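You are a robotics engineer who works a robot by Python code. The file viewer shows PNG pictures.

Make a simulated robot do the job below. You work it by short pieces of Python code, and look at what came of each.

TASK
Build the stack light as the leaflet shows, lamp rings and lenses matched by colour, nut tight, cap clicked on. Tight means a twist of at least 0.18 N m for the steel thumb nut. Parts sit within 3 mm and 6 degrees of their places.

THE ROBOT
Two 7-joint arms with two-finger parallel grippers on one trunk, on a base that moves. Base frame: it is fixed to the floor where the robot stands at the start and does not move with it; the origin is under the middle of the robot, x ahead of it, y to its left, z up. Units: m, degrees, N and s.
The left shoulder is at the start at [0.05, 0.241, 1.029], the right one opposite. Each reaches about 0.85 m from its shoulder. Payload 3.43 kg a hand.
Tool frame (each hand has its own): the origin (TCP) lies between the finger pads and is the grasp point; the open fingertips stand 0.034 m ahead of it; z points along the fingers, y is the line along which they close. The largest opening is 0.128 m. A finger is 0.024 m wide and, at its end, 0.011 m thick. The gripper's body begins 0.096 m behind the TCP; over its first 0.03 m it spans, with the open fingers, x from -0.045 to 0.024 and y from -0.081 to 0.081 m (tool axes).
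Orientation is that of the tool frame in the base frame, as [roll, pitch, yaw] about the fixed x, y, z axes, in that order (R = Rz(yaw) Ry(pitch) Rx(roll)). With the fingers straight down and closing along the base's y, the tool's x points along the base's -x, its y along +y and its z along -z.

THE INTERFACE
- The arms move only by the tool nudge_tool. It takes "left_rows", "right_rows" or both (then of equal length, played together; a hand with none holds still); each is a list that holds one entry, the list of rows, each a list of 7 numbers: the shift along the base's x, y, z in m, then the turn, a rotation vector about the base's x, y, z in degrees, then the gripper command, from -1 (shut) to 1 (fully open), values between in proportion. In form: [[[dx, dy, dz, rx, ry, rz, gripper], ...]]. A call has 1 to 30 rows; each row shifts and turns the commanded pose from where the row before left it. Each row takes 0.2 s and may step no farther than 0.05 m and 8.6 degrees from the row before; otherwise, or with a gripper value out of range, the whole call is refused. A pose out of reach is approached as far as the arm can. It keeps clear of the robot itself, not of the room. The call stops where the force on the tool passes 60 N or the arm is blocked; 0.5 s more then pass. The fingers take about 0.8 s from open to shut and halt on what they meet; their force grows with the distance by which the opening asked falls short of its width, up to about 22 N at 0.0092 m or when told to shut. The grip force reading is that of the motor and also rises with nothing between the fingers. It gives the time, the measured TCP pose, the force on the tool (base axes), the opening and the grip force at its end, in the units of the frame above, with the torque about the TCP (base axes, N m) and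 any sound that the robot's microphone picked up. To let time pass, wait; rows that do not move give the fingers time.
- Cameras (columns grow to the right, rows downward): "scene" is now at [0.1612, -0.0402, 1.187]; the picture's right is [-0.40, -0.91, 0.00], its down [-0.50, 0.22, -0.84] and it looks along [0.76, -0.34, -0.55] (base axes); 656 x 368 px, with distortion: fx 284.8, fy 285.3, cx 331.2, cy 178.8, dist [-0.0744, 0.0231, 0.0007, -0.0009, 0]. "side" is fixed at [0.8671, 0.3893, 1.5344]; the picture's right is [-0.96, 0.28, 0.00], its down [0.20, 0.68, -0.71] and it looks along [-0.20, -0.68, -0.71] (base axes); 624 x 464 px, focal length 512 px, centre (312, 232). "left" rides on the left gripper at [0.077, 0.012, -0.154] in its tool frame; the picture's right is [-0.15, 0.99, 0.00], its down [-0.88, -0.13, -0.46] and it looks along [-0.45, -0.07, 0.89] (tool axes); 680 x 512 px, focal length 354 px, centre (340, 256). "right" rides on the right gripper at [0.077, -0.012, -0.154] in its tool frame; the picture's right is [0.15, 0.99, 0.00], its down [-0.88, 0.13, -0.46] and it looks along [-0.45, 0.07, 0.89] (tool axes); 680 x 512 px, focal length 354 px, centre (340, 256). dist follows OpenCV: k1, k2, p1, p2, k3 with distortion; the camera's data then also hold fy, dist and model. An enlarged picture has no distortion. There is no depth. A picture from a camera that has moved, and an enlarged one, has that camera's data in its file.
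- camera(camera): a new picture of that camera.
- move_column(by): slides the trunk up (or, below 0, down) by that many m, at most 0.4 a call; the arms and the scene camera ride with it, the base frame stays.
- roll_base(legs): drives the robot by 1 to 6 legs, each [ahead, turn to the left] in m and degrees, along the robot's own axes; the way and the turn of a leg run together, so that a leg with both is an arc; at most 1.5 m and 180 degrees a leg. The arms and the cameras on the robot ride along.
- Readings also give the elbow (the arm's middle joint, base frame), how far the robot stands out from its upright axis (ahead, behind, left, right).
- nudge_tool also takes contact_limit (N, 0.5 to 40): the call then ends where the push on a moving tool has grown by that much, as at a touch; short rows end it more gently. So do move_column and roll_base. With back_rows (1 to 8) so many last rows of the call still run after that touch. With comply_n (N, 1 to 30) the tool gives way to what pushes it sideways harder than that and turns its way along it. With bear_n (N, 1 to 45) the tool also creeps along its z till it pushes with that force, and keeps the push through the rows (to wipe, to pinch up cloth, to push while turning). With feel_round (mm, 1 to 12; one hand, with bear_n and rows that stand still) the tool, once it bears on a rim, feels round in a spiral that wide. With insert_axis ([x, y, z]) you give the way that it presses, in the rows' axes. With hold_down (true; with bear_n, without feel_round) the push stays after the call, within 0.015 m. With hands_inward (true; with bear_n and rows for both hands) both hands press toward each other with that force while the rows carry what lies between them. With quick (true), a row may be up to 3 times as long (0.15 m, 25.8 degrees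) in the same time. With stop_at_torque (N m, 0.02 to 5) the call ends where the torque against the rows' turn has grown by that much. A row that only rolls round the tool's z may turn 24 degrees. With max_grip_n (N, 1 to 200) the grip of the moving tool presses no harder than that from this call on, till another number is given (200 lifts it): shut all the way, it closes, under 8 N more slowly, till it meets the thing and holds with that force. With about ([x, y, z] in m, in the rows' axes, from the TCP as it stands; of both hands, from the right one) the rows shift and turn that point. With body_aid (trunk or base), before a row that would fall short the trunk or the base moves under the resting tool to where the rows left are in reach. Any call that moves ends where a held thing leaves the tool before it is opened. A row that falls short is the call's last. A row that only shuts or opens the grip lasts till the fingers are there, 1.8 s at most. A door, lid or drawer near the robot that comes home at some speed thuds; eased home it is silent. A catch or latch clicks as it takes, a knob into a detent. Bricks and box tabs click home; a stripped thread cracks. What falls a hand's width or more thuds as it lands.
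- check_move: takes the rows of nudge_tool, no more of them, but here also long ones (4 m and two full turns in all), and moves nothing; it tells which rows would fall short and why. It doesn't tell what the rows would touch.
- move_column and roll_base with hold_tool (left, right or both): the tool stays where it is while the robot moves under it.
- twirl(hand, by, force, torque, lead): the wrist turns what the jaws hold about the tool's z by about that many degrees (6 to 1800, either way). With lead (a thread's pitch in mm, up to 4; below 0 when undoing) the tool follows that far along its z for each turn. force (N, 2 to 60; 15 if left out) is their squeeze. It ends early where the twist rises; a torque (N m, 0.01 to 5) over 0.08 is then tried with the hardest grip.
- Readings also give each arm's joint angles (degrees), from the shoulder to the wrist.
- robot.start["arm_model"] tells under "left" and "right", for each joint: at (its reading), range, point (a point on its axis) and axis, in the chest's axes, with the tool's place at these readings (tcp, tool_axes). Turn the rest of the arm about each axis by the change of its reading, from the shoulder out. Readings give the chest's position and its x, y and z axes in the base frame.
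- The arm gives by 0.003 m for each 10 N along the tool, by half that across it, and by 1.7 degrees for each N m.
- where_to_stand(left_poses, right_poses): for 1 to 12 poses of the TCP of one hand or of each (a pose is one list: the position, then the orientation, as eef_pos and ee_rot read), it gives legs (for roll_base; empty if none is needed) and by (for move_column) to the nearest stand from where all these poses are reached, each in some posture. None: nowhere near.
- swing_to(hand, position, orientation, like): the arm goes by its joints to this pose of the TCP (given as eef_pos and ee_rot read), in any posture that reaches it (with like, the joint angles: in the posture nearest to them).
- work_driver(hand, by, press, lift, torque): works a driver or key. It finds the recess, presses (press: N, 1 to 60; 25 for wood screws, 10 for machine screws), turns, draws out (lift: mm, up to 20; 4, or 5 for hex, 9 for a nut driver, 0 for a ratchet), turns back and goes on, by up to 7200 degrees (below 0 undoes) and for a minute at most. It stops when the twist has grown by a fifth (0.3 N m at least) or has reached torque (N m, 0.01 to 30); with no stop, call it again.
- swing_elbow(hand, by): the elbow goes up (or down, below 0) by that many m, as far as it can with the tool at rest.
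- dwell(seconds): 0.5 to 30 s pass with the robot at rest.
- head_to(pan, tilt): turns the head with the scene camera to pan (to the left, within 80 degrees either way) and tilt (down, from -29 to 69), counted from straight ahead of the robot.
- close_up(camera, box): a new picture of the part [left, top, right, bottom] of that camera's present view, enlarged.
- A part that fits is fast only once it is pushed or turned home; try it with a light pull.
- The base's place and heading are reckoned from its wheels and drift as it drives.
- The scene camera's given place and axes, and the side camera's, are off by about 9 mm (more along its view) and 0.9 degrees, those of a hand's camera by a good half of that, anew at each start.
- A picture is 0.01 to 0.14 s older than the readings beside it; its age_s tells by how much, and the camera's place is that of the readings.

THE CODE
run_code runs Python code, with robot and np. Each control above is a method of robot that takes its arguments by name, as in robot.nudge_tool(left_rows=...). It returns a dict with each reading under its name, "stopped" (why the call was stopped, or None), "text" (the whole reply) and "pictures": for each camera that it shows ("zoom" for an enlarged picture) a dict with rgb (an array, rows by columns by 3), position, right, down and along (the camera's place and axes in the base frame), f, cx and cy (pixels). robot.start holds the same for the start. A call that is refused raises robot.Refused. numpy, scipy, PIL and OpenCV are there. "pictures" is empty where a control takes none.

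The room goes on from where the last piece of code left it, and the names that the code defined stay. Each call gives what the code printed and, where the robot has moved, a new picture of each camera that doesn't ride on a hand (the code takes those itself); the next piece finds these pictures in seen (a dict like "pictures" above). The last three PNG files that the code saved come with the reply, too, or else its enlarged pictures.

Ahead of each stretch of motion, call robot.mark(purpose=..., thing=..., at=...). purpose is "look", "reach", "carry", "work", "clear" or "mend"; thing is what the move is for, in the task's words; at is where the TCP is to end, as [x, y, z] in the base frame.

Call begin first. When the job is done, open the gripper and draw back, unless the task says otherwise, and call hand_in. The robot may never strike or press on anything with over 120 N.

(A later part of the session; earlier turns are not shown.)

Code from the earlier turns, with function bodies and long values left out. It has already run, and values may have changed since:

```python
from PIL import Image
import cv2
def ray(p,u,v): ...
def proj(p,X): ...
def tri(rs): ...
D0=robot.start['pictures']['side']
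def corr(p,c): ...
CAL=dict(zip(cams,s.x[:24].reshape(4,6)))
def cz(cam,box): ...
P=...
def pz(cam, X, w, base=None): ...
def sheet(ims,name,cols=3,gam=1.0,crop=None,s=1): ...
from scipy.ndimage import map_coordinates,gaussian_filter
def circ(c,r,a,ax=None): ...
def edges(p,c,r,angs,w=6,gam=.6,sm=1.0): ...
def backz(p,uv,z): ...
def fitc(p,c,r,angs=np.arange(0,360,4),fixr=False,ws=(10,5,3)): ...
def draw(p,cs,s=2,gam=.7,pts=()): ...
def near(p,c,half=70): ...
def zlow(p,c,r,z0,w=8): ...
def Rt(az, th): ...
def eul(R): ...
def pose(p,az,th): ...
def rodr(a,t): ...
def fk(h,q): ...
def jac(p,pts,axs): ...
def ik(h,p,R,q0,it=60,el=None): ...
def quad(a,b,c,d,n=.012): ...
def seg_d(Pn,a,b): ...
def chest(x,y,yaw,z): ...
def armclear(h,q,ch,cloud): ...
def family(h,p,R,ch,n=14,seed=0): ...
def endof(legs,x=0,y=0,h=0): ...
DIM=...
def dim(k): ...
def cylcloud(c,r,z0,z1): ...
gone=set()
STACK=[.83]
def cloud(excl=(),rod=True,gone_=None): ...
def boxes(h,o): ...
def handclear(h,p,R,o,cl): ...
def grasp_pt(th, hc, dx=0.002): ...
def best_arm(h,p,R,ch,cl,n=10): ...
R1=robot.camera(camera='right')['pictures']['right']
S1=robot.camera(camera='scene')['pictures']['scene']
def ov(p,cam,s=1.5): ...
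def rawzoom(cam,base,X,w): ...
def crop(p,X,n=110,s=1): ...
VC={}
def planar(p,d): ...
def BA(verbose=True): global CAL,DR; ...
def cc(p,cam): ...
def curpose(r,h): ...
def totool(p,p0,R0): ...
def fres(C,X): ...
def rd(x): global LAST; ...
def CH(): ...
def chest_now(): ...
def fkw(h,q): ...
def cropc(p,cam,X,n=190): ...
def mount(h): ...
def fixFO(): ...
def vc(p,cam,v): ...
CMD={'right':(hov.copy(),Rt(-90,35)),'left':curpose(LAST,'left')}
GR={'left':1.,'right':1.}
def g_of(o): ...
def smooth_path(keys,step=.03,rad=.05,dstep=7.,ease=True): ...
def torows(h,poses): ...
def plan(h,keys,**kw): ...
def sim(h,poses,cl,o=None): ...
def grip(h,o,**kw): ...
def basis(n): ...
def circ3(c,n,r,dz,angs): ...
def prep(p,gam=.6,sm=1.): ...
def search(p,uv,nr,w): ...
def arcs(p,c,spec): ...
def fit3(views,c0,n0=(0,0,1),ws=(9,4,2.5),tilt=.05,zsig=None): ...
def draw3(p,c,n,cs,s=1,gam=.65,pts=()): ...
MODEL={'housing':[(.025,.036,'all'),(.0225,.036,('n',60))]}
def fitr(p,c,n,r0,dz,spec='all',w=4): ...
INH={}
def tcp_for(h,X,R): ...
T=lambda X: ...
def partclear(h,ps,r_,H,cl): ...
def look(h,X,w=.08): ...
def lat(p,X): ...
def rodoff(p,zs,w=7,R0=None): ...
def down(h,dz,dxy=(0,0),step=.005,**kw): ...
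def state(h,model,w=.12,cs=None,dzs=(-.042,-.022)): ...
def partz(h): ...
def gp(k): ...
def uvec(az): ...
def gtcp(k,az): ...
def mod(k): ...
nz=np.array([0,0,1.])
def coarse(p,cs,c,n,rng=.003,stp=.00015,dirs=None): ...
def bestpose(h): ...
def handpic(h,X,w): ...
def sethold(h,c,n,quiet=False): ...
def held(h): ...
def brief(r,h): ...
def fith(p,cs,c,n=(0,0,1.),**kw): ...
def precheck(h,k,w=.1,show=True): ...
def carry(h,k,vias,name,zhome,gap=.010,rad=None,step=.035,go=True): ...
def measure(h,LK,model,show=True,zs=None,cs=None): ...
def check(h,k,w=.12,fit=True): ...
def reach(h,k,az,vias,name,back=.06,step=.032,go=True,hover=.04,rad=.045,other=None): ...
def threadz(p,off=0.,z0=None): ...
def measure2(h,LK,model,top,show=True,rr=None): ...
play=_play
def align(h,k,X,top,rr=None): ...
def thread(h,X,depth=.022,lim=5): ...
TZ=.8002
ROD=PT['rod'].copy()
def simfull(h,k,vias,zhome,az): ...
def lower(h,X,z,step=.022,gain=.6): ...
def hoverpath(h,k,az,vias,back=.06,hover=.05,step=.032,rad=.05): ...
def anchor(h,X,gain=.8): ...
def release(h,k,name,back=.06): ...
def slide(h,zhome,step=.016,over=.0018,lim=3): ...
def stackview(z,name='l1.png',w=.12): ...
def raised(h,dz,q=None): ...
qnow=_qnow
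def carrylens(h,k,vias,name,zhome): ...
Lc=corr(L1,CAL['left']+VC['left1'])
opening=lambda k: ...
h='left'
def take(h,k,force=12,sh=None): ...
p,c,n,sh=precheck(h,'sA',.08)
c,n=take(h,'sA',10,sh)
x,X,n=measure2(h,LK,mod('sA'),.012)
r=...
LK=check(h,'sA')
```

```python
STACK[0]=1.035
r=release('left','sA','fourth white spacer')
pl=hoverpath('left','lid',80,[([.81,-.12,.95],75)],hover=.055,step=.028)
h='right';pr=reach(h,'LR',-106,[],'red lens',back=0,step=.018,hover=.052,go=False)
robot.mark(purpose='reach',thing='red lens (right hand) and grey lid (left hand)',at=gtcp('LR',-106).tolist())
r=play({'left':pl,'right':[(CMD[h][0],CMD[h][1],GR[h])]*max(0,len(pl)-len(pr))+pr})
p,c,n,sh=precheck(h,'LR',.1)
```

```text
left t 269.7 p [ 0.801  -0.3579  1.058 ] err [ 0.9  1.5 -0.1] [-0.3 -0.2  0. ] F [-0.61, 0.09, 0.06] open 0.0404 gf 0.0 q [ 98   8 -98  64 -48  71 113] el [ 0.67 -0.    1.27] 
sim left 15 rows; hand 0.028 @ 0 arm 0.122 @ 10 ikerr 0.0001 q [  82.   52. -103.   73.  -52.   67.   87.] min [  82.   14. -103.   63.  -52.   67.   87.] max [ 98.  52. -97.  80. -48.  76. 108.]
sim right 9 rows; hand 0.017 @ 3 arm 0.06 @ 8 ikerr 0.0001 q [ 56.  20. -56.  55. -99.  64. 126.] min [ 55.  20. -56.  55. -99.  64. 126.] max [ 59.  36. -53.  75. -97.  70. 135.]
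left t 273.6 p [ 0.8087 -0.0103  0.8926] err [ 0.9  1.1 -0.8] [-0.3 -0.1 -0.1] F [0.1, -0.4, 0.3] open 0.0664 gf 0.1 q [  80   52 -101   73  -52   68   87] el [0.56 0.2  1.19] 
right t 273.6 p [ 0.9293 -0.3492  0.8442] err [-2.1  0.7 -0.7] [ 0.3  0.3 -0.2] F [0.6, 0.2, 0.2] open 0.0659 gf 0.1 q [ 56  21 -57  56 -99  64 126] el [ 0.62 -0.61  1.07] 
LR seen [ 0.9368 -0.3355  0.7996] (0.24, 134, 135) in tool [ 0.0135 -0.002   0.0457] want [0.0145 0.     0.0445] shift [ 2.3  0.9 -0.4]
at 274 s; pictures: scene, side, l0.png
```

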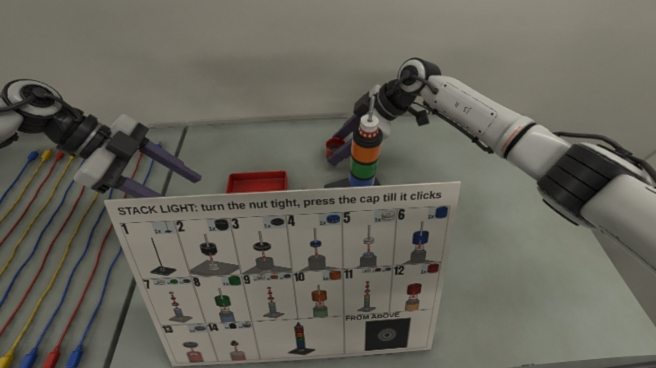

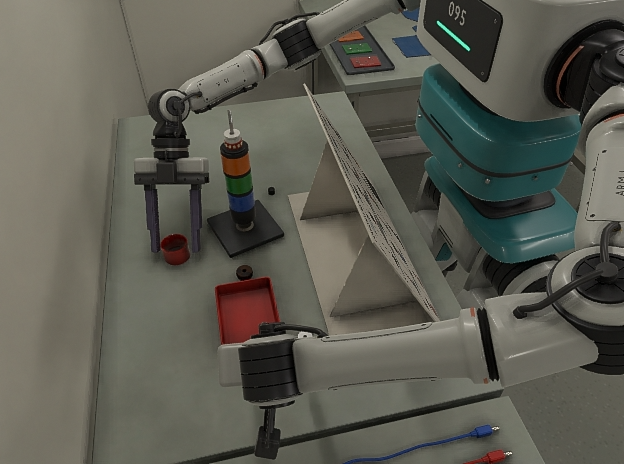

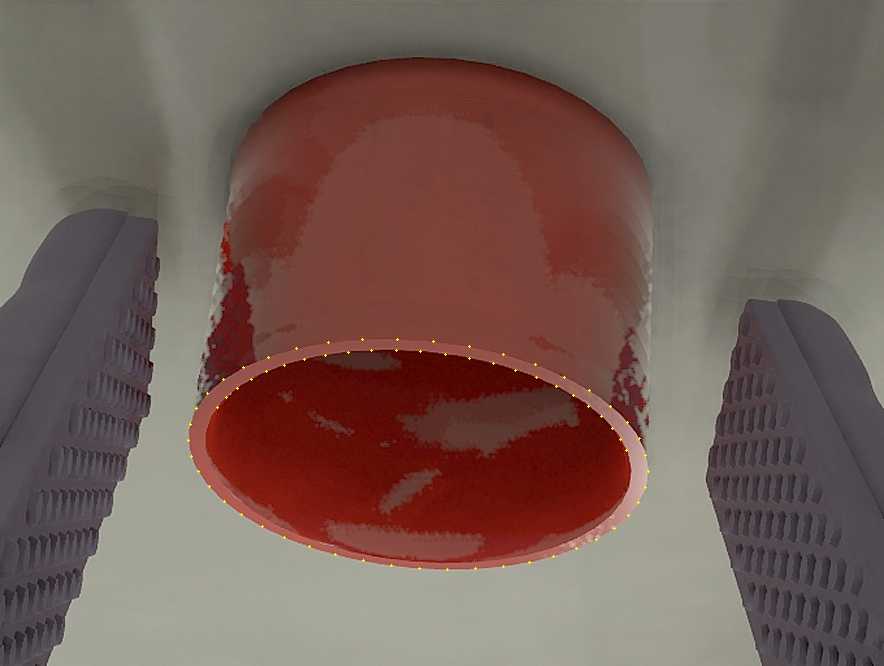

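```python
c,n=take(h,'LR',10,sh*[1,1,0])
vias=[([c[0],c[1]-.005,.93],-104),([.895,-.368,1.118],-94)]
R=Rt(-90,35);keys=[(tcp_for(h,X_,Rt(az,35)),Rt(az,35),None) for X_,az in vias]+[(tcp_for(h,ROD+[0,0,.028],R),R,None)]
ps=plan(h,keys,step=.02,rad=[.05,.04]);a=sim(h,ps,cloud(),o=.05);b=partclear(h,ps,.025,.035,cloud());assert a[0]>.012 and b>.012
x,c,n=carrylens(h,'LR',vias,'red lens',1.0057)
```

```text
right t 275.3 p [ 0.9316 -0.3499  0.8451] err [-0.5 -0.3  0.2] [ 0.3  0.3 -0.2] F [-0.4, -0.5, -0.2] open 0.0491 gf 8.6 q [ 56  20 -57  55 -99  64 126] el [ 0.62 -0.6   1.07] 
held [ 0.9359 -0.336   0.8001] [-0.  0.] (0.23, 131, 134)
in hand [ 0.0141 -0.0002  0.0449] [-0.5751  0.0035 -0.8181]
sim right 22 rows; hand 0.02 @ 0 arm 0.061 @ 0 ikerr 0.0001 q [ 75.  38. -45.  94. -79.  98. 147.] min [ 57.  21. -57.  56. -99.  65. 126.] max [ 82.  38. -45.  94. -79.  99. 147.]
part clear [0.063 0.066 0.075 0.087 0.094 0.093 0.091 0.088 0.085 0.08  0.076 0.071 0.068 0.069 0.076 0.077 0.066 0.051 0.038 0.032 0.031 0.03 ]
sim right 20 rows; hand 0.057 @ 0 arm 0.084 @ 0 ikerr 0.0 q [ 64.  42. -47.  98. -84.  89. 141.] min [ 57.  21. -56.  57. -99.  66. 127.] max [ 82.  42. -45.  98. -79.  99. 146.]
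right t 279.7 p [ 0.7954 -0.3829  1.0599] err [ 0.6  1.7 -0.7] [-0.2  0.4 -0.2] F [-0.7, 0.1, 0.3] open 0.0491 gf 8.9 q [ 64  42 -48  98 -84  89 142] el [ 0.59 -0.7   1.13] 
hand fit [ 0.7951 -0.3696  1.0154] (0.21, 128, 132)
in hand [ 0.0139 -0.0002  0.0452] [-0.573   0.0046 -0.8196]
hand e [-0.9981 -0.0618] part [  0.07   0.79 -64.56] (0.21, 128, 132) rod [0.06 2.84 0.05] rel -0.18
side no rod
scene e [0.2839 0.9589] part [  0.13   0.28 -64.57] (0.25, 79, 86) rod [0.09 3.   0.  ] rel 0.21
OFFSET mm [0.17 0.18] resid [0.   0.01] gap -64.6 tilt [-0.06  0.06]
at 280 s; pictures: scene, side, l1.png, l0.png
```

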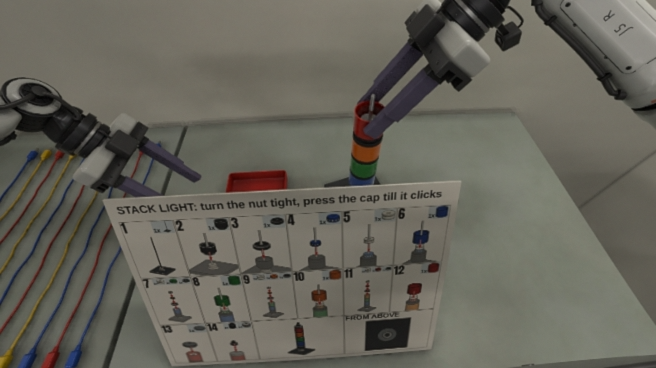

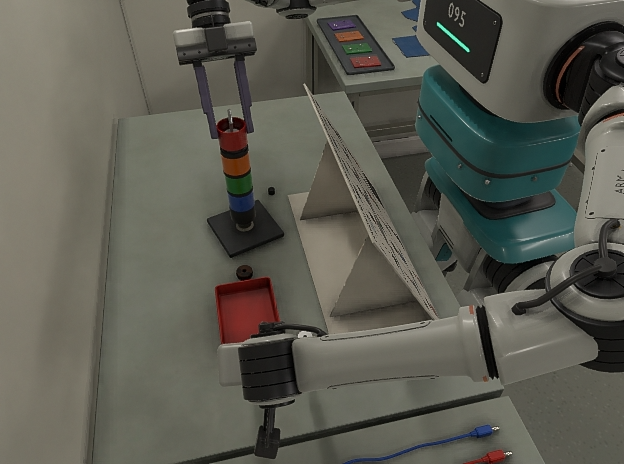

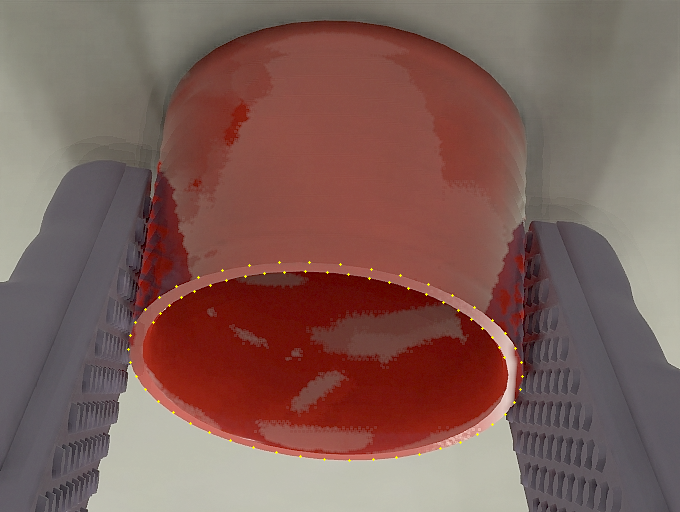

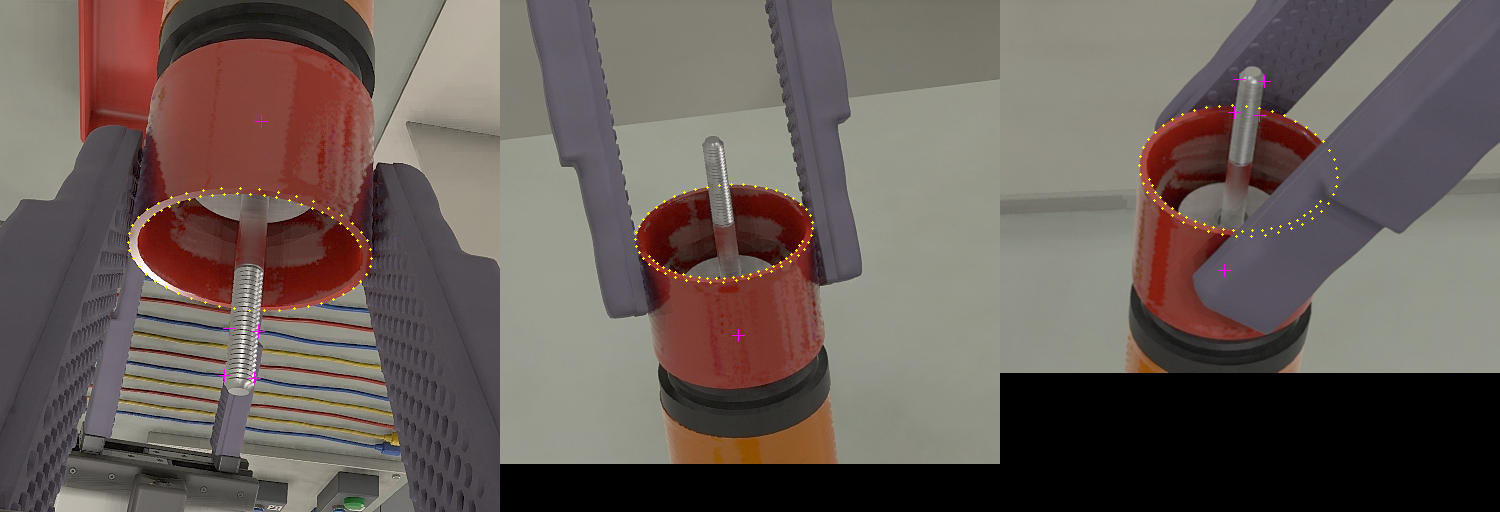

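```python
r=down(h,c[2]-1.0057+.002,-.5*x,step=.0025,contact_limit=3);print(held(h))
LK=check(h,'LR')
pl_=handpic('left',[*P['lid'][:2],TZ+.008],.075);pn_=handpic('left',[*P['nut'][:2],TZ+.008],.05)
sheet([pl_['rgb'][::-1,::-1],pn_['rgb'][::-1,::-1]],'l1.png',2,.7)
```

```text
right t 281.0 p [ 0.7948 -0.3849  1.0504] err [ 0.  -0.2  1.5] [ 0.   0.3 -0.2] F [-0.7, -0.3, 2.3] open 0.0491 gf 8.5 q [ 63  42 -48  98 -84  88 141] el [ 0.59 -0.7   1.13] 
(array([ 0.7949, -0.3702,  1.0044]), array([-0.0017, -0.0007,  1.    ]))
check [ 0.7949 -0.3703  1.0044] [-0.1  0. ] (0.23, 125, 133)
at 281 s; pictures: scene, side, l0.png, l1.png
```

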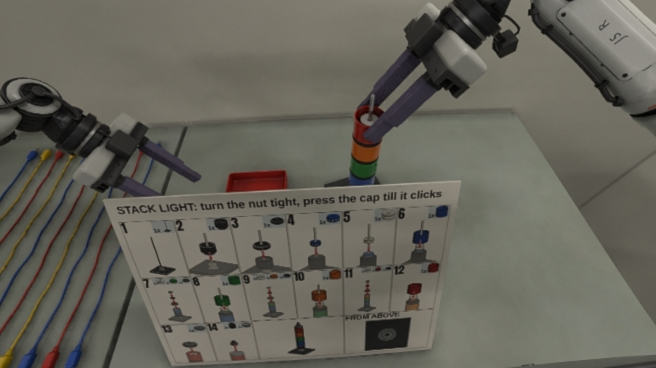

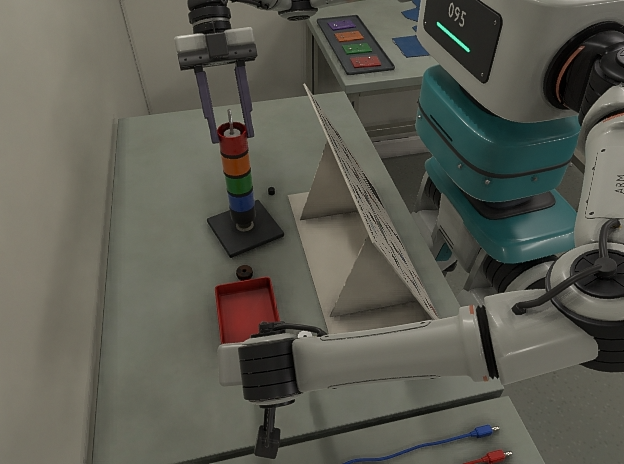

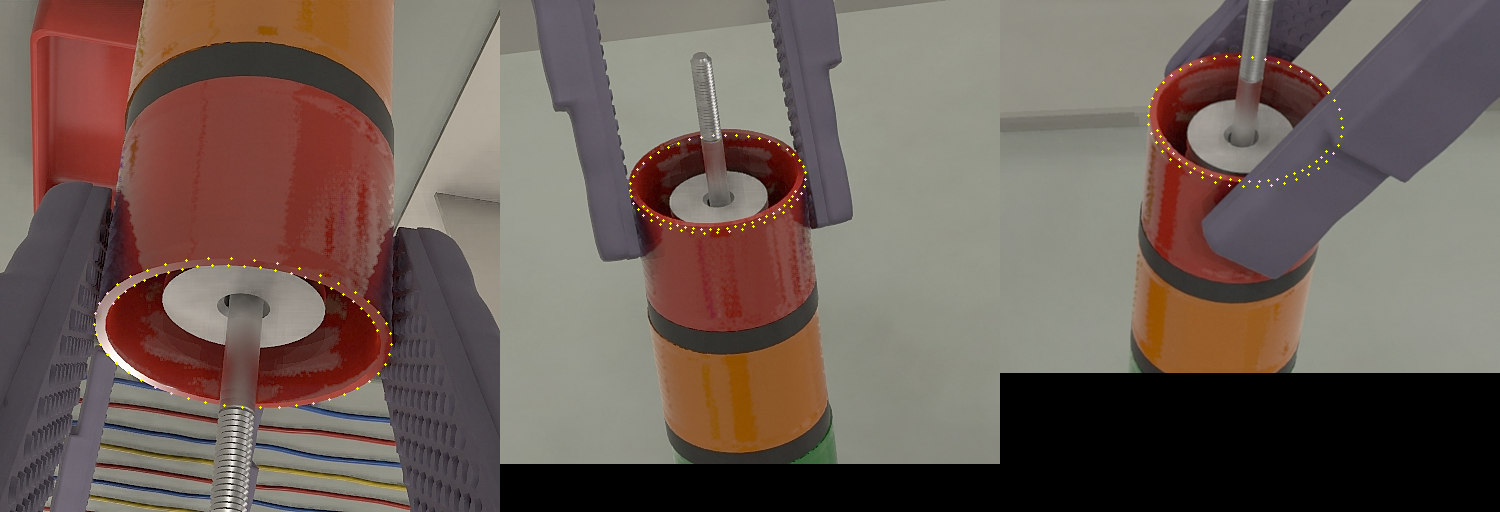

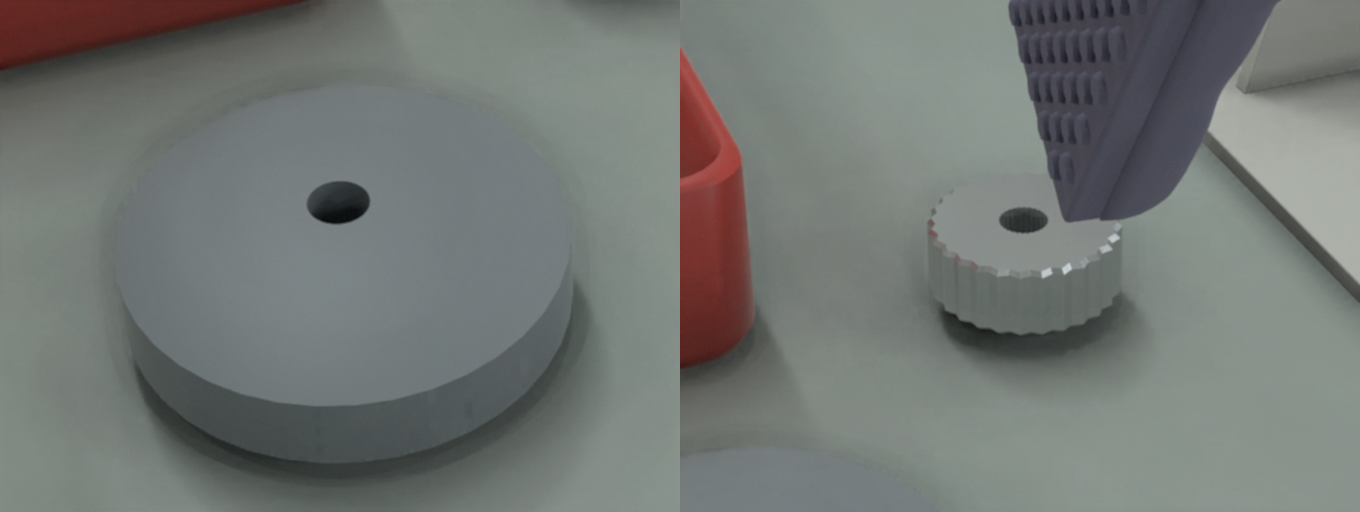

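```python
c0=np.array([*P['lid'][:2],TZ]);m0=[(.0033,.016,'all')]
c1=coarse(pl_,m0,c0,nz);print(c1,fitr(pl_,c1,nz,.0033,.016,'all',4))
for r0,dz,sp in[(.025,.012,('n',70)),(.025,.011,('n',70)),(.025,.004,('n',60)),(.025,.012,('f',50))]: print(r0,dz,sp,fitr(pl_,c1,nz,r0,dz,sp,9))
c0=np.array([*P['nut'][:2],TZ]);c2=coarse(pn_,[(.003,.014,'all')],c0,nz);print(c2,fitr(pn_,c2,nz,.003,.014,'all',4))
for r0,dz,sp in[(.012,.014,('n',60)),(.0125,.004,('n',60))]: print(r0,dz,sp,fitr(pn_,c2,nz,r0,dz,sp,8))
STACK[0]=1.053
c=chest_now()
for hh,k,azs in(('left','nut',(-20,0,20,40,60,90,120,150)),('right','cap',(-30,-50,-70,-90,-110,-130))):
    cl=cloud([k],gone_=gone|{'lid'})
    for az in azs:
        R=Rt(az,0);t=np.array([*P[k][:2],TZ+.003+.034]);print(hh,az,round(min(handclear(hh,t+[0,0,z],R,.04 if k=='nut' else .03,cl) for z in(0,.02,.05,.1,.15,.2)),3),best_arm(hh,t,R,c,cl,10))
```

```text
[ 0.8046 -0.0283  0.7997] (array([0.0034, 0.0162]), 0.28)
0.025 0.012 ('n', 70) (array([0.0249, 0.0121]), 0.21)
0.025 0.011 ('n', 70) (array([0.0249, 0.0121]), 0.22)
0.025 0.004 ('n', 60) (array([0.0249, 0.0042]), 0.26)
0.025 0.012 ('f', 50) (array([0.0246, 0.0122]), 0.51)
[ 0.7469 -0.0795  0.7999] (array([0.0032, 0.0141]), 0.13)
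0.012 0.014 ('n', 60) (array([0.0121, 0.014 ]), 4.51)
0.0125 0.004 ('n', 60) (array([0.0126, 0.0045]), 0.69)
left -20 0.025 (np.float64(0.013), [94, 36, -124, 102, -93, 59, 45], [0.62, 0.14, 1.23])
left 0 0.021 (np.float64(0.011), [91, 38, -119, 102, -96, 62, 64], [0.61, 0.15, 1.21])
left 20 0.012 (np.float64(0.006), [85, 40, -111, 102, -99, 67, 84], [0.61, 0.16, 1.19])
left 40 0.005 (np.float64(0.002), [80, 41, -105, 102, -102, 71, 103], [0.6, 0.16, 1.17])
left 60 0.0 (np.float64(0.002), [80, 41, -105, 102, -102, 71, 123], [0.6, 0.16, 1.18])
left 90 0.0 (np.float64(0.002), [80, 41, -105, 102, -102, 71, 153], [0.6, 0.16, 1.18])
left 120 0.0 None
left 150 0.0 (np.float64(0.017), [99, 33, -131, 102, -89, 54, -145], [0.63, 0.13, 1.25])
right -30 0.01 (np.float64(0.027), [80, 47, -106, 110, -105, 71, 97], [0.59, -0.72, 1.18])
right -50 0.012 (np.float64(0.027), [80, 47, -106, 110, -105, 71, 117], [0.59, -0.72, 1.18])
right -70 0.012 (np.float64(0.027), [80, 47, -106, 110, -105, 71, 137], [0.59, -0.72, 1.18])
right -90 0.0 (np.float64(0.027), [80, 47, -106, 110, -105, 71, 157], [0.59, -0.72, 1.18])
right -110 0.0 None
right -130 0.0 (np.float64(0.027), [97, 41, -128, 110, -97, 57, -160], [0.62, -0.7, 1.24])
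at 281 s; pictures: none, as the robot has not moved
```

```python
Sc=corr(S1,CAL['scene']+VC['scene1']);Rc=corr(R1,CAL['right']+VC['right1']);Dc=cc(D0,'side')
TLc=tri([ray(Dc,371.5,240.5),ray(Sc,216/2,405/2),ray(Lc,1063/2,94/2)]);TRc=tri([ray(Dc,305,84),ray(Sc,920/2,370/2),ray(Lc,88/2,181/2),ray(Rc,1012/2,289/2)]);print(TLc,TRc)
LEAF=np.vstack([quad([.517,-.021,.803],[.495,-.440,.803],TRc[0],TLc[0],.006),
  quad([.52,-.104,.8],[.696,-.114,.8],[.632,-.11,1.0],[.632,-.11,1.0]),quad([.5,-.356,.8],[.681,-.367,.8],[.615,-.362,1.0],[.615,-.362,1.0])])
sd=cc(robot.camera(camera='side')['pictures']['side'],'side');a=cv2.resize(sd['rgb'],None,fx=2,fy=2)
for hh in('left','right'):
    p_,R_,W=fkw(hh,qnow(hh))
    for X_,rr in[(W[3],.055),(W[3]*.67+W[5]*.33,.04),(W[3]*.33+W[5]*.67,.034),(W[5],.04),(p_-R_[:,2]*.18,.04)]:
        u,v=proj(sd,X_);cv2.circle(a,(int(u*2),int(v*2)),int(2*rr*sd['f']/((X_-sd['position'])@sd['along'])),(255,255,0),1)
Image.fromarray(a).save('l0.png')
```

```text
(array([ 0.6676, -0.031 ,  1.0659]), [0.0016, 0.0014, 0.0014]) (array([ 0.6443, -0.4486,  1.0632]), [0.0012, 0.0005, 0.0008, 0.0016])
at 281 s; pictures: l0.png
```

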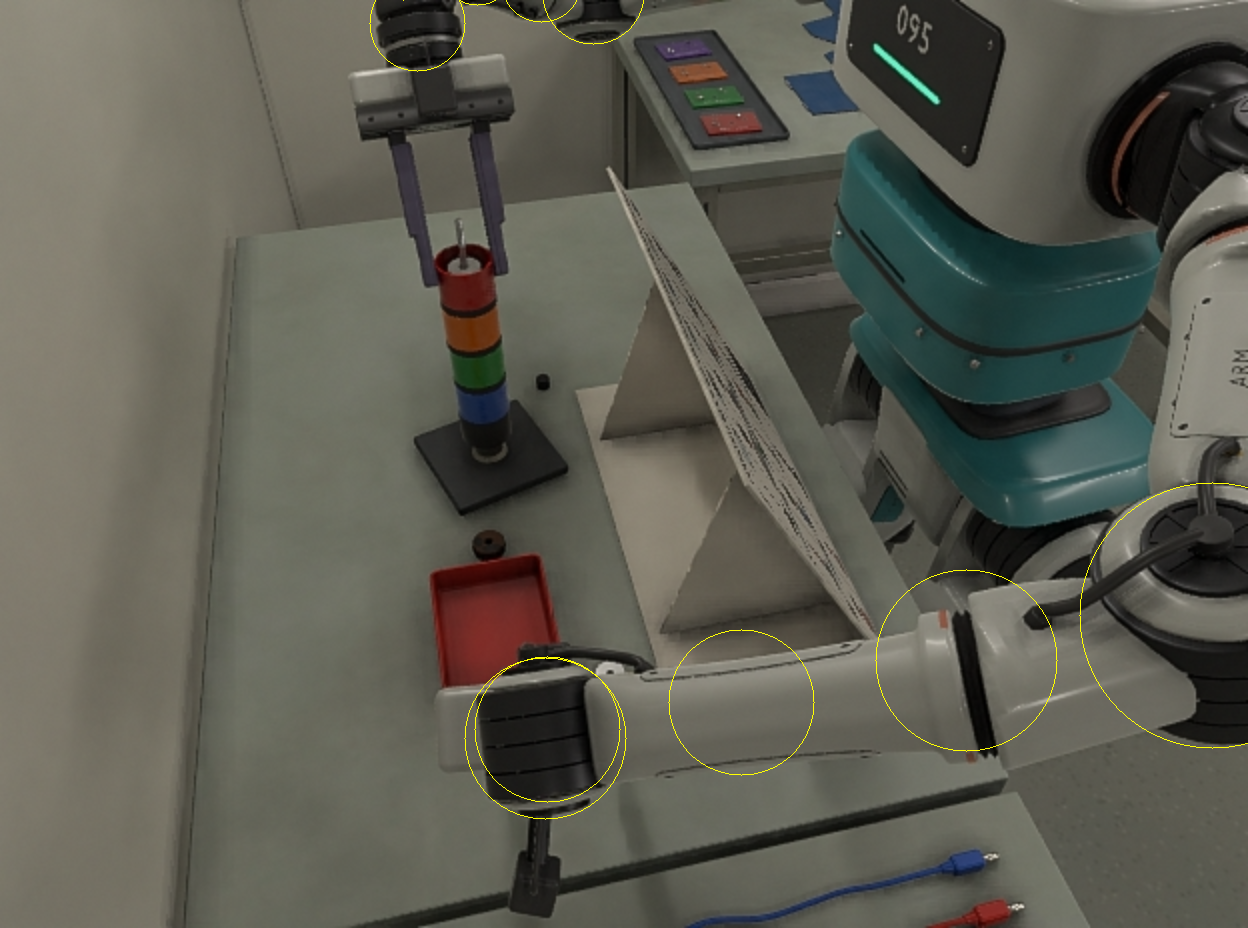

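```python
def armclear(h,q,ch,cloud):
    p,R,pts,_=fk(h,q);W=pts@ch[1].T+ch[0];p=ch[1]@p+ch[0];R=ch[1]@R;m=W[3]*.6+W[5]*.4
    return min(seg_d(cloud,W[1],W[3])-.058,seg_d(cloud,W[3],m)-.044,seg_d(cloud,m,W[5])-.033,seg_d(cloud,W[5],p-R[:,2]*.16)-.042),W
STACK[0]=1.042
r=release('right','LR','red lens')
MODEL['lid']=[(.0034,.016,'all'),(.025,.012,('n',75)),(.025,.004,('n',55))]
h='right'
pr=plan(h,[(CMD[h][0]+[0,-.07,.012],None,None),([.715,-.60,.93],Rt(-55,0),g_of(.03))],step=.026,rad=.04);a=sim(h,pr[2:],cloud());assert a[0]>.01 and a[1]>.025
h='left';pl=reach(h,'lid',80,[],'grey lid',back=0,step=.016,hover=.03,go=False)
robot.mark(purpose='reach',thing='grey lid (left hand) and cap (right hand)',at=gtcp('lid',80).tolist())
r=play({'right':pr,'left':[(CMD[h][0],CMD[h][1],GR[h])]*max(0,len(pr)-len(pl))+pl})
p,c,n,sh=precheck(h,'lid',.1)
```

```text
right t 281.8 p [ 0.7947 -0.3842  1.0495] err [-0.1  0.5  0.6] [ 0.   0.2 -0.4] F [-0.16, -0.07, 1.26] open 0.0665 gf 0.1 q [ 63  42 -48  98 -84  88 141] el [ 0.59 -0.71  1.12] 
sim right 11 rows; hand 0.029 @ 0 arm 0.127 @ 10 ikerr 0.0001 q [  52.   68.  -55.  115. -103.   94.   98.] min [  52.   50.  -55.   98. -103.   90.   98.] max [ 61.  68. -45. 115. -80.  97. 134.]
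sim left 5 rows; hand 0.031 @ 4 arm 0.154 @ 4 ikerr 0.0001 q [  76.   48. -104.   68.  -50.   63.   82.] min [  76.   48. -104.   68.  -51.   63.   82.] max [  82.   52. -104.   73.  -50.   66.   86.]
right t 284.8 p [ 0.7136 -0.5996  0.9305] err [-1.4  0.4  0.5] [ 0.  -0.4 -0.2] F [0.3, 0.2, -0.1] open 0.0307 gf 0.0 q [  51   68  -56  115 -104   93   98] el [ 0.48 -0.79  1.15] 
left t 284.8 p [ 0.8077 -0.0159  0.8391] err [0.7 0.5 0.7] [-0.3 -0.1 -0.2] F [0.3, -0.4, 0.1] open 0.0664 gf 0.1 q [  75   48 -103   67  -50   63   81] el [0.57 0.19 1.17] 
lid seen [ 0.8038 -0.0284  0.7987] (0.24, 175, 176) in tool [ 0.0127 -0.0013  0.0399] want [0.012  0.     0.0383] shift [-1.3 -0.1 -1.7]
at 285 s; pictures: scene, side, l0.png
```

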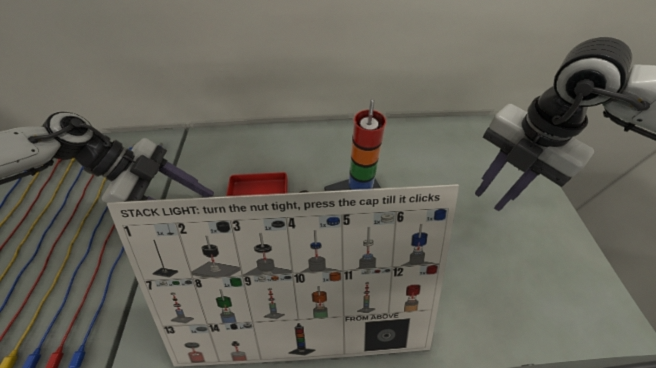

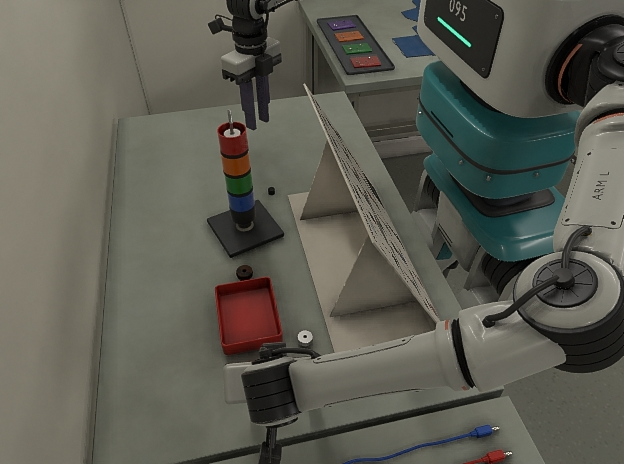

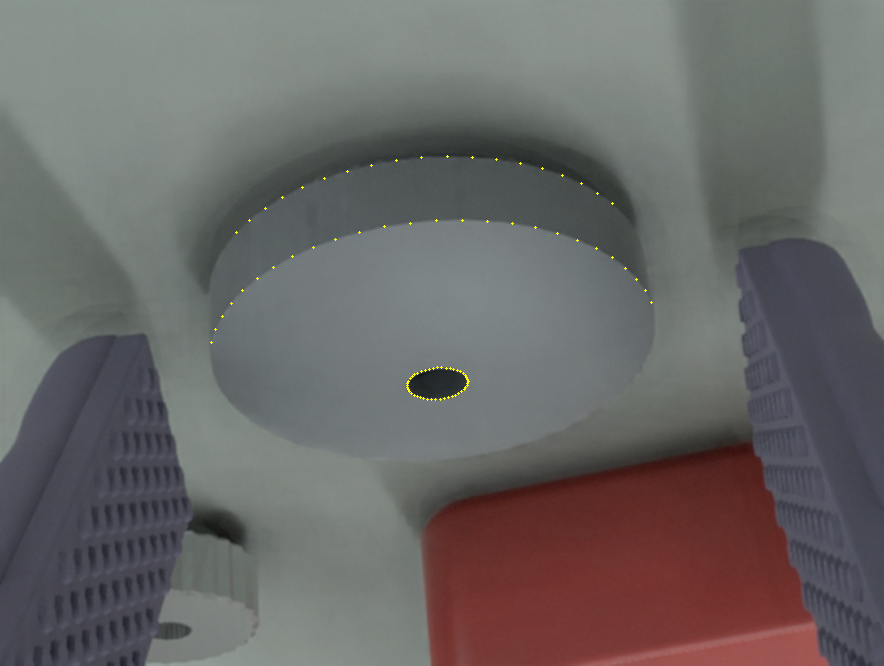

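```python
c,n=take(h,'lid',12,sh)
r=carry(h,'lid',[([c[0],c[1]-.003,.885],80),([.805,-.28,1.115],67)],'grey lid',1.0375,gap=.006)
LK=look(h,ROD+[0,0,-.008],.12);x,X,n=measure2(h,LK,mod('lid'),.016,rr=.025)
```

```text
left t 286.3 p [ 0.8057 -0.0152  0.8377] err [-0.9  1.2  0. ] [-0.3 -0.1 -0.2] F [0.6, 0.6, -0.3] open 0.0484 gf 10.7 q [  75   48 -104   67  -50   63   81] el [0.57 0.19 1.17] 
held [ 0.8042 -0.0282  0.7997] [ 0.2 -0.1] (0.23, 175, 175)
in hand [0.0117 0.     0.0381] [-0.5769  0.0047 -0.8168]
sim left 17 rows; hand 0.027 @ 16 arm 0.129 @ 4 ikerr 0.0 q [103.   7. -95.  61. -46.  77. 115.] min [  77.    7. -104.   61.  -52.   64.   84.] max [105.  52. -95.  83. -45.  80. 116.]
part clear [0.03  0.036 0.056 0.08  0.103 0.125 0.135 0.129 0.123 0.118 0.097 0.084 0.072 0.045 0.022 0.017 0.008]
left t 290.2 p [ 0.7987 -0.3574  1.1212] err [-1.5  1.9 -2.7] [-0.4 -0.2  0.1] F [-1.5, -0.3, -0.3] open 0.0484 gf 10.9 q [103   8 -95  63 -46  76 116] el [ 0.66 -0.01  1.29] 
in hand [ 0.0115 -0.      0.0389] [-0.5764  0.0029 -0.8172]
hand part [-1.61  1.03  2.93] (0.24, 125, 160) rod [-0.27  3.07  0.05] dz -1.33
side part [-1.45 -0.42  2.92] (0.23, 155, 158) rod [-0.07  3.    0.07] dz -0.01
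OFFSET mm [-1.28  1.11  4.1 ] miss [0.0003, 0.0003] tilt [-0.18  0.2 ]
at 290 s; pictures: scene, side, l1.png, l0.png
```

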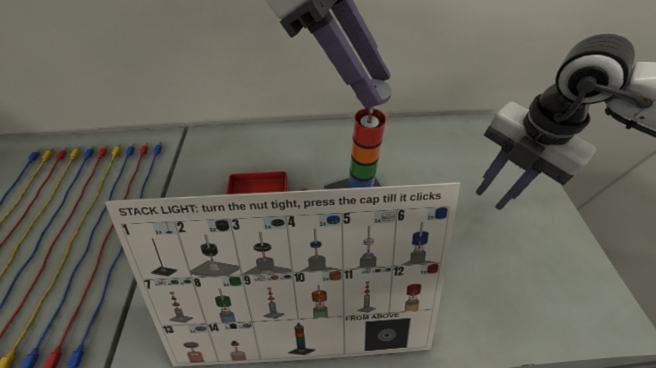

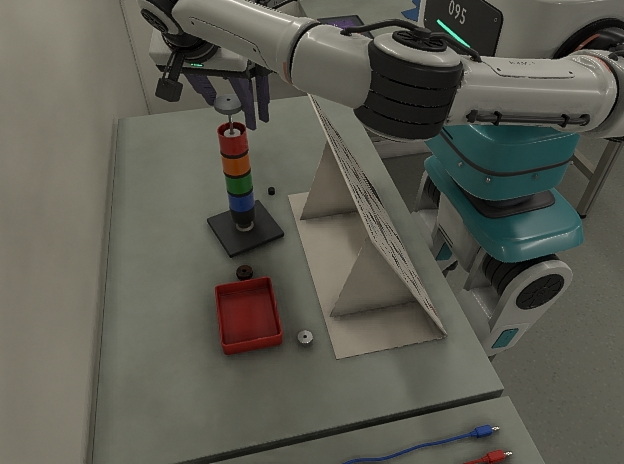

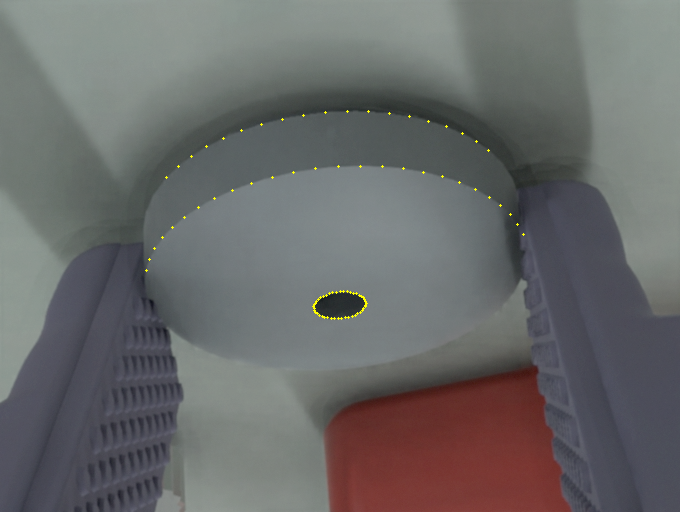

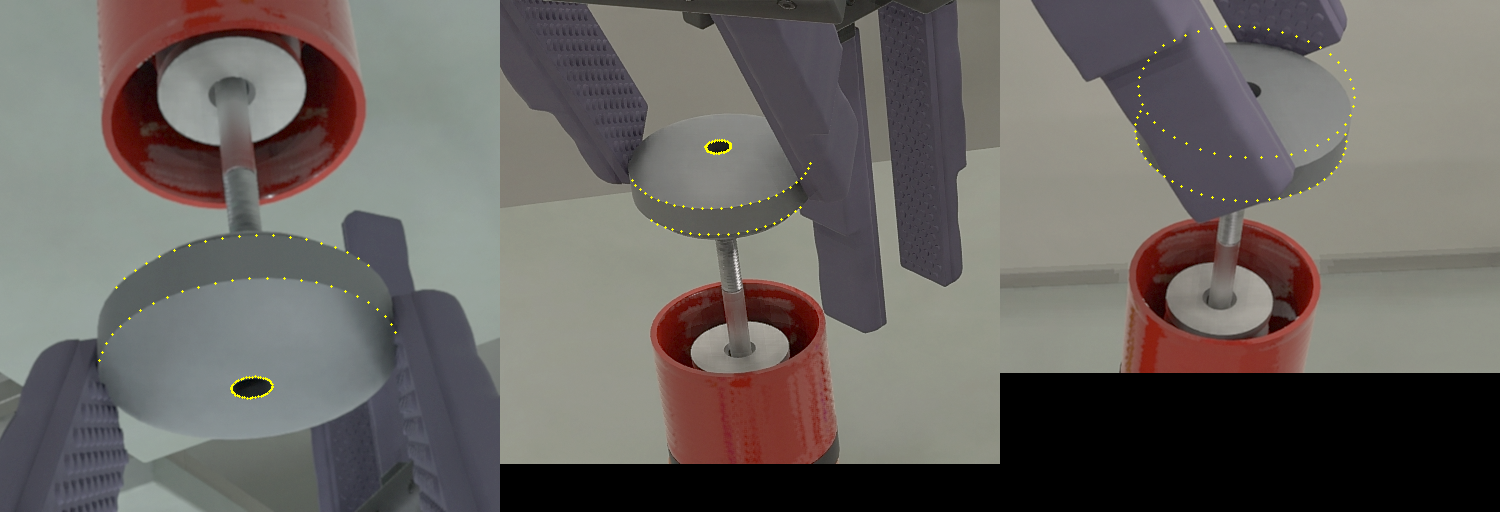

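```python
INH[h]=(np.array([.0117,0,.0381]),INH[h][1])
anchor(h,X,.75);c=CMD[h][0]+CMD[h][1]@INH[h][0]
down(h,.0012,(ROD-c)[:2],step=.002)
LK=look(h,ROD+[0,0,-.008],.12);x,X,n=measure2(h,LK,mod('lid'),.016,rr=.025)
```

```text
left t 290.7 p [ 0.7993 -0.3601  1.1213] err [-0.9 -0.8  0.1] [-0.4 -0.2  0. ] F [-0.6, -0.8, -1.0] open 0.0484 gf 10.5 q [103   7 -95  62 -46  76 115] el [ 0.66 -0.    1.29] 
in hand [ 0.0115 -0.      0.0388] [-0.5775  0.0048 -0.8164]
hand part [-0.47 -0.82  2.98] (0.24, 131, 161) rod [-0.09  3.06  0.09] dz 0.07
side part [-0.24 -0.05  2.98] (0.22, 154, 156) rod [-0.07  3.    0.07] dz -0.03
OFFSET mm [-0.24 -0.59  2.9 ] miss [0.0002, 0.0002] tilt [ 0.05 -0.16]
at 291 s; pictures: scene, side, l0.png
```

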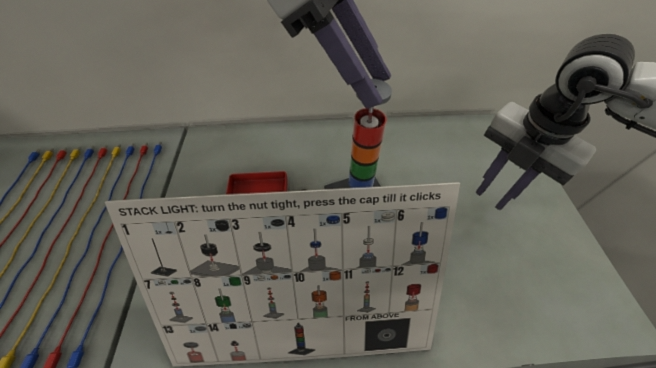

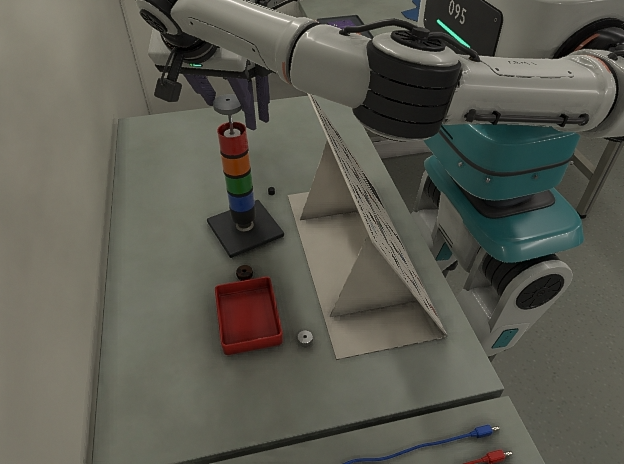

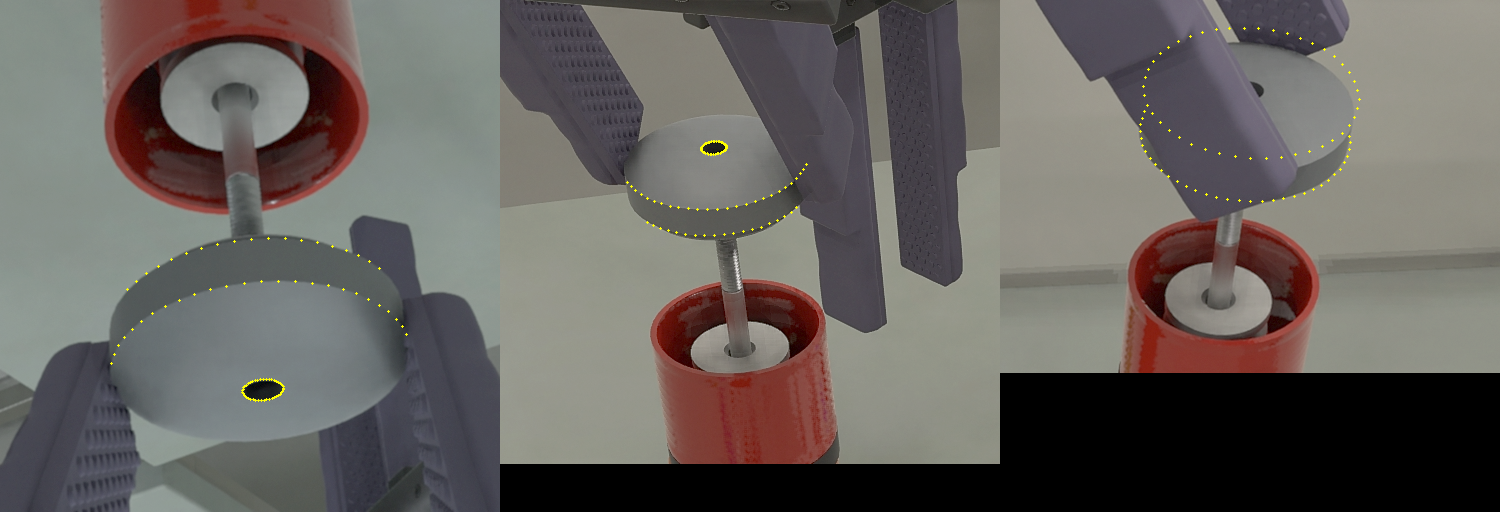

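```python
INH[h]=(np.array([.0117,0,.0381]),INH[h][1])
r=thread(h,X,depth=.034)
if not r['stopped']:
    r=slide(h,1.0372)
LK=check(h,'lid')
```

```text
left t 293.0 p [ 0.7996 -0.3596  1.0844] err [-0.6 -0.3  0.6] [-0.4 -0.2  0. ] F [-2.3, -0.2, 0.2] open 0.0484 gf 10.7 q [100   8 -97  64 -47  73 114] el [ 0.67 -0.    1.27] 
left t 294.8 p [ 0.7993 -0.3592  1.0772] err [-0.9  0.1  0. ] [-0.4 -0.2  0. ] F [-0.4, -0.2, 0.8] open 0.0484 gf 10.4 q [ 99   8 -97  64 -48  72 114] el [ 0.67 -0.    1.27] STOP stopped in row 5 (left hand): the force on the tool changed by as much as was asked; the c
part at [ 0.7948 -0.3705  1.0393] home 1.0372
check [ 0.7946 -0.371   1.0389] [-0.  0.] (0.2, 142, 152)
at 295 s; pictures: scene, side, l0.png
```

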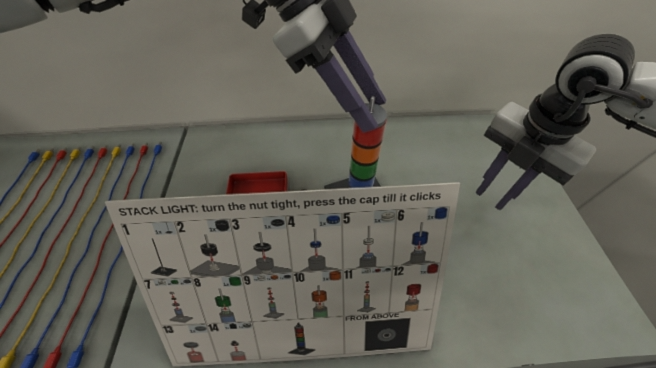

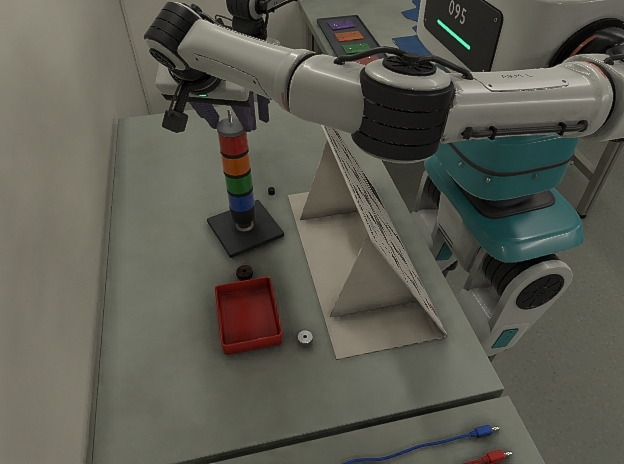

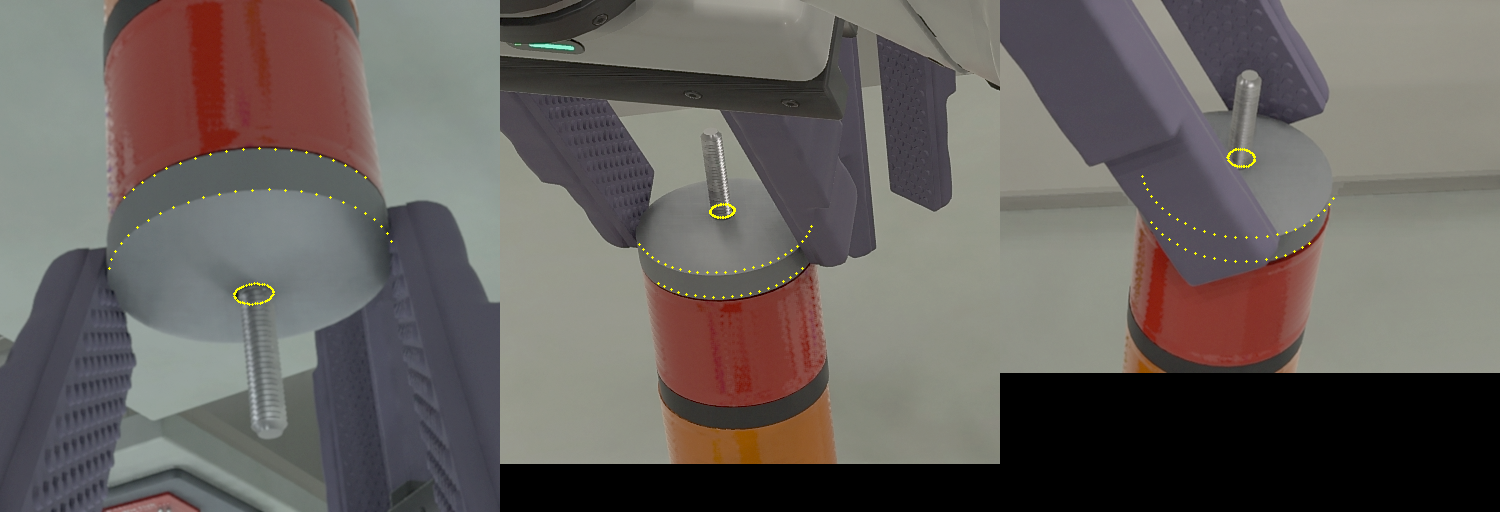

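```python
def pitch(p,off):
    zs=np.arange(1.057,1.078,.00005);c=ROD+lat(p,ROD)*off;an=arcs(p,c,('n',9));im=prep(p).mean(2)
    uv=proj(p,np.stack([circ([c[0],c[1],z],.003,an) for z in zs]));I=map_coordinates(im,[uv[...,1]-.5,uv[...,0]-.5],order=1).mean(1);I=(I-gaussian_filter(I,30))*np.hanning(len(I))
    F=abs(np.fft.rfft(I,8192));f=np.fft.rfftfreq(8192,.05);m=f>.25;return 1/f[m][F[m].argmax()]
print('pitch mm',pitch(LK['hand'],0),pitch(LK['side'],0))
STACK[0]=1.054
r=release('left','lid','grey lid')
DIM['nut']=(.0125,.014)
AZN=-5;R=Rt(AZN,0);tn=np.array([*P['nut'][:2],TZ+.0025+.034]);g=g_of(.039)
keys=[(CMD[h][0]+uvec(65)*.065+[0,0,.01],None,None),([.775,-.10,.965],R,g),(tn+[0,0,.05],R,g),(tn,R,g)]
psn=plan(h,keys,step=.026,rad=[.04,.05,.02]);a=sim(h,psn[2:],cloud(['nut']))
print(robot.check_move(left_rows=[torows(h,psn)])['text'])
```

```text
pitch mm 0.9941747572815534 2.5924050632911393
left t 295.6 p [ 0.7993 -0.3592  1.0771] err [-0.9  0.1 -0.1] [-0.4 -0.2  0. ] F [0.25, -0.14, 0.73] open 0.0664 gf 0.0 q [ 99   8 -97  64 -48  72 114] el [ 0.67 -0.    1.27] 
sim left 19 rows; hand 0.024 @ 16 arm 0.03 @ 18 ikerr 0.0001 q [  89.   38. -117.  101.  -97.   63.   59.] min [  89.   14. -117.   62.  -97.   63.   57.] max [101.  40. -97. 105. -47.  83. 109.]
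every row is in reach
at 296 s; pictures: scene, side
```

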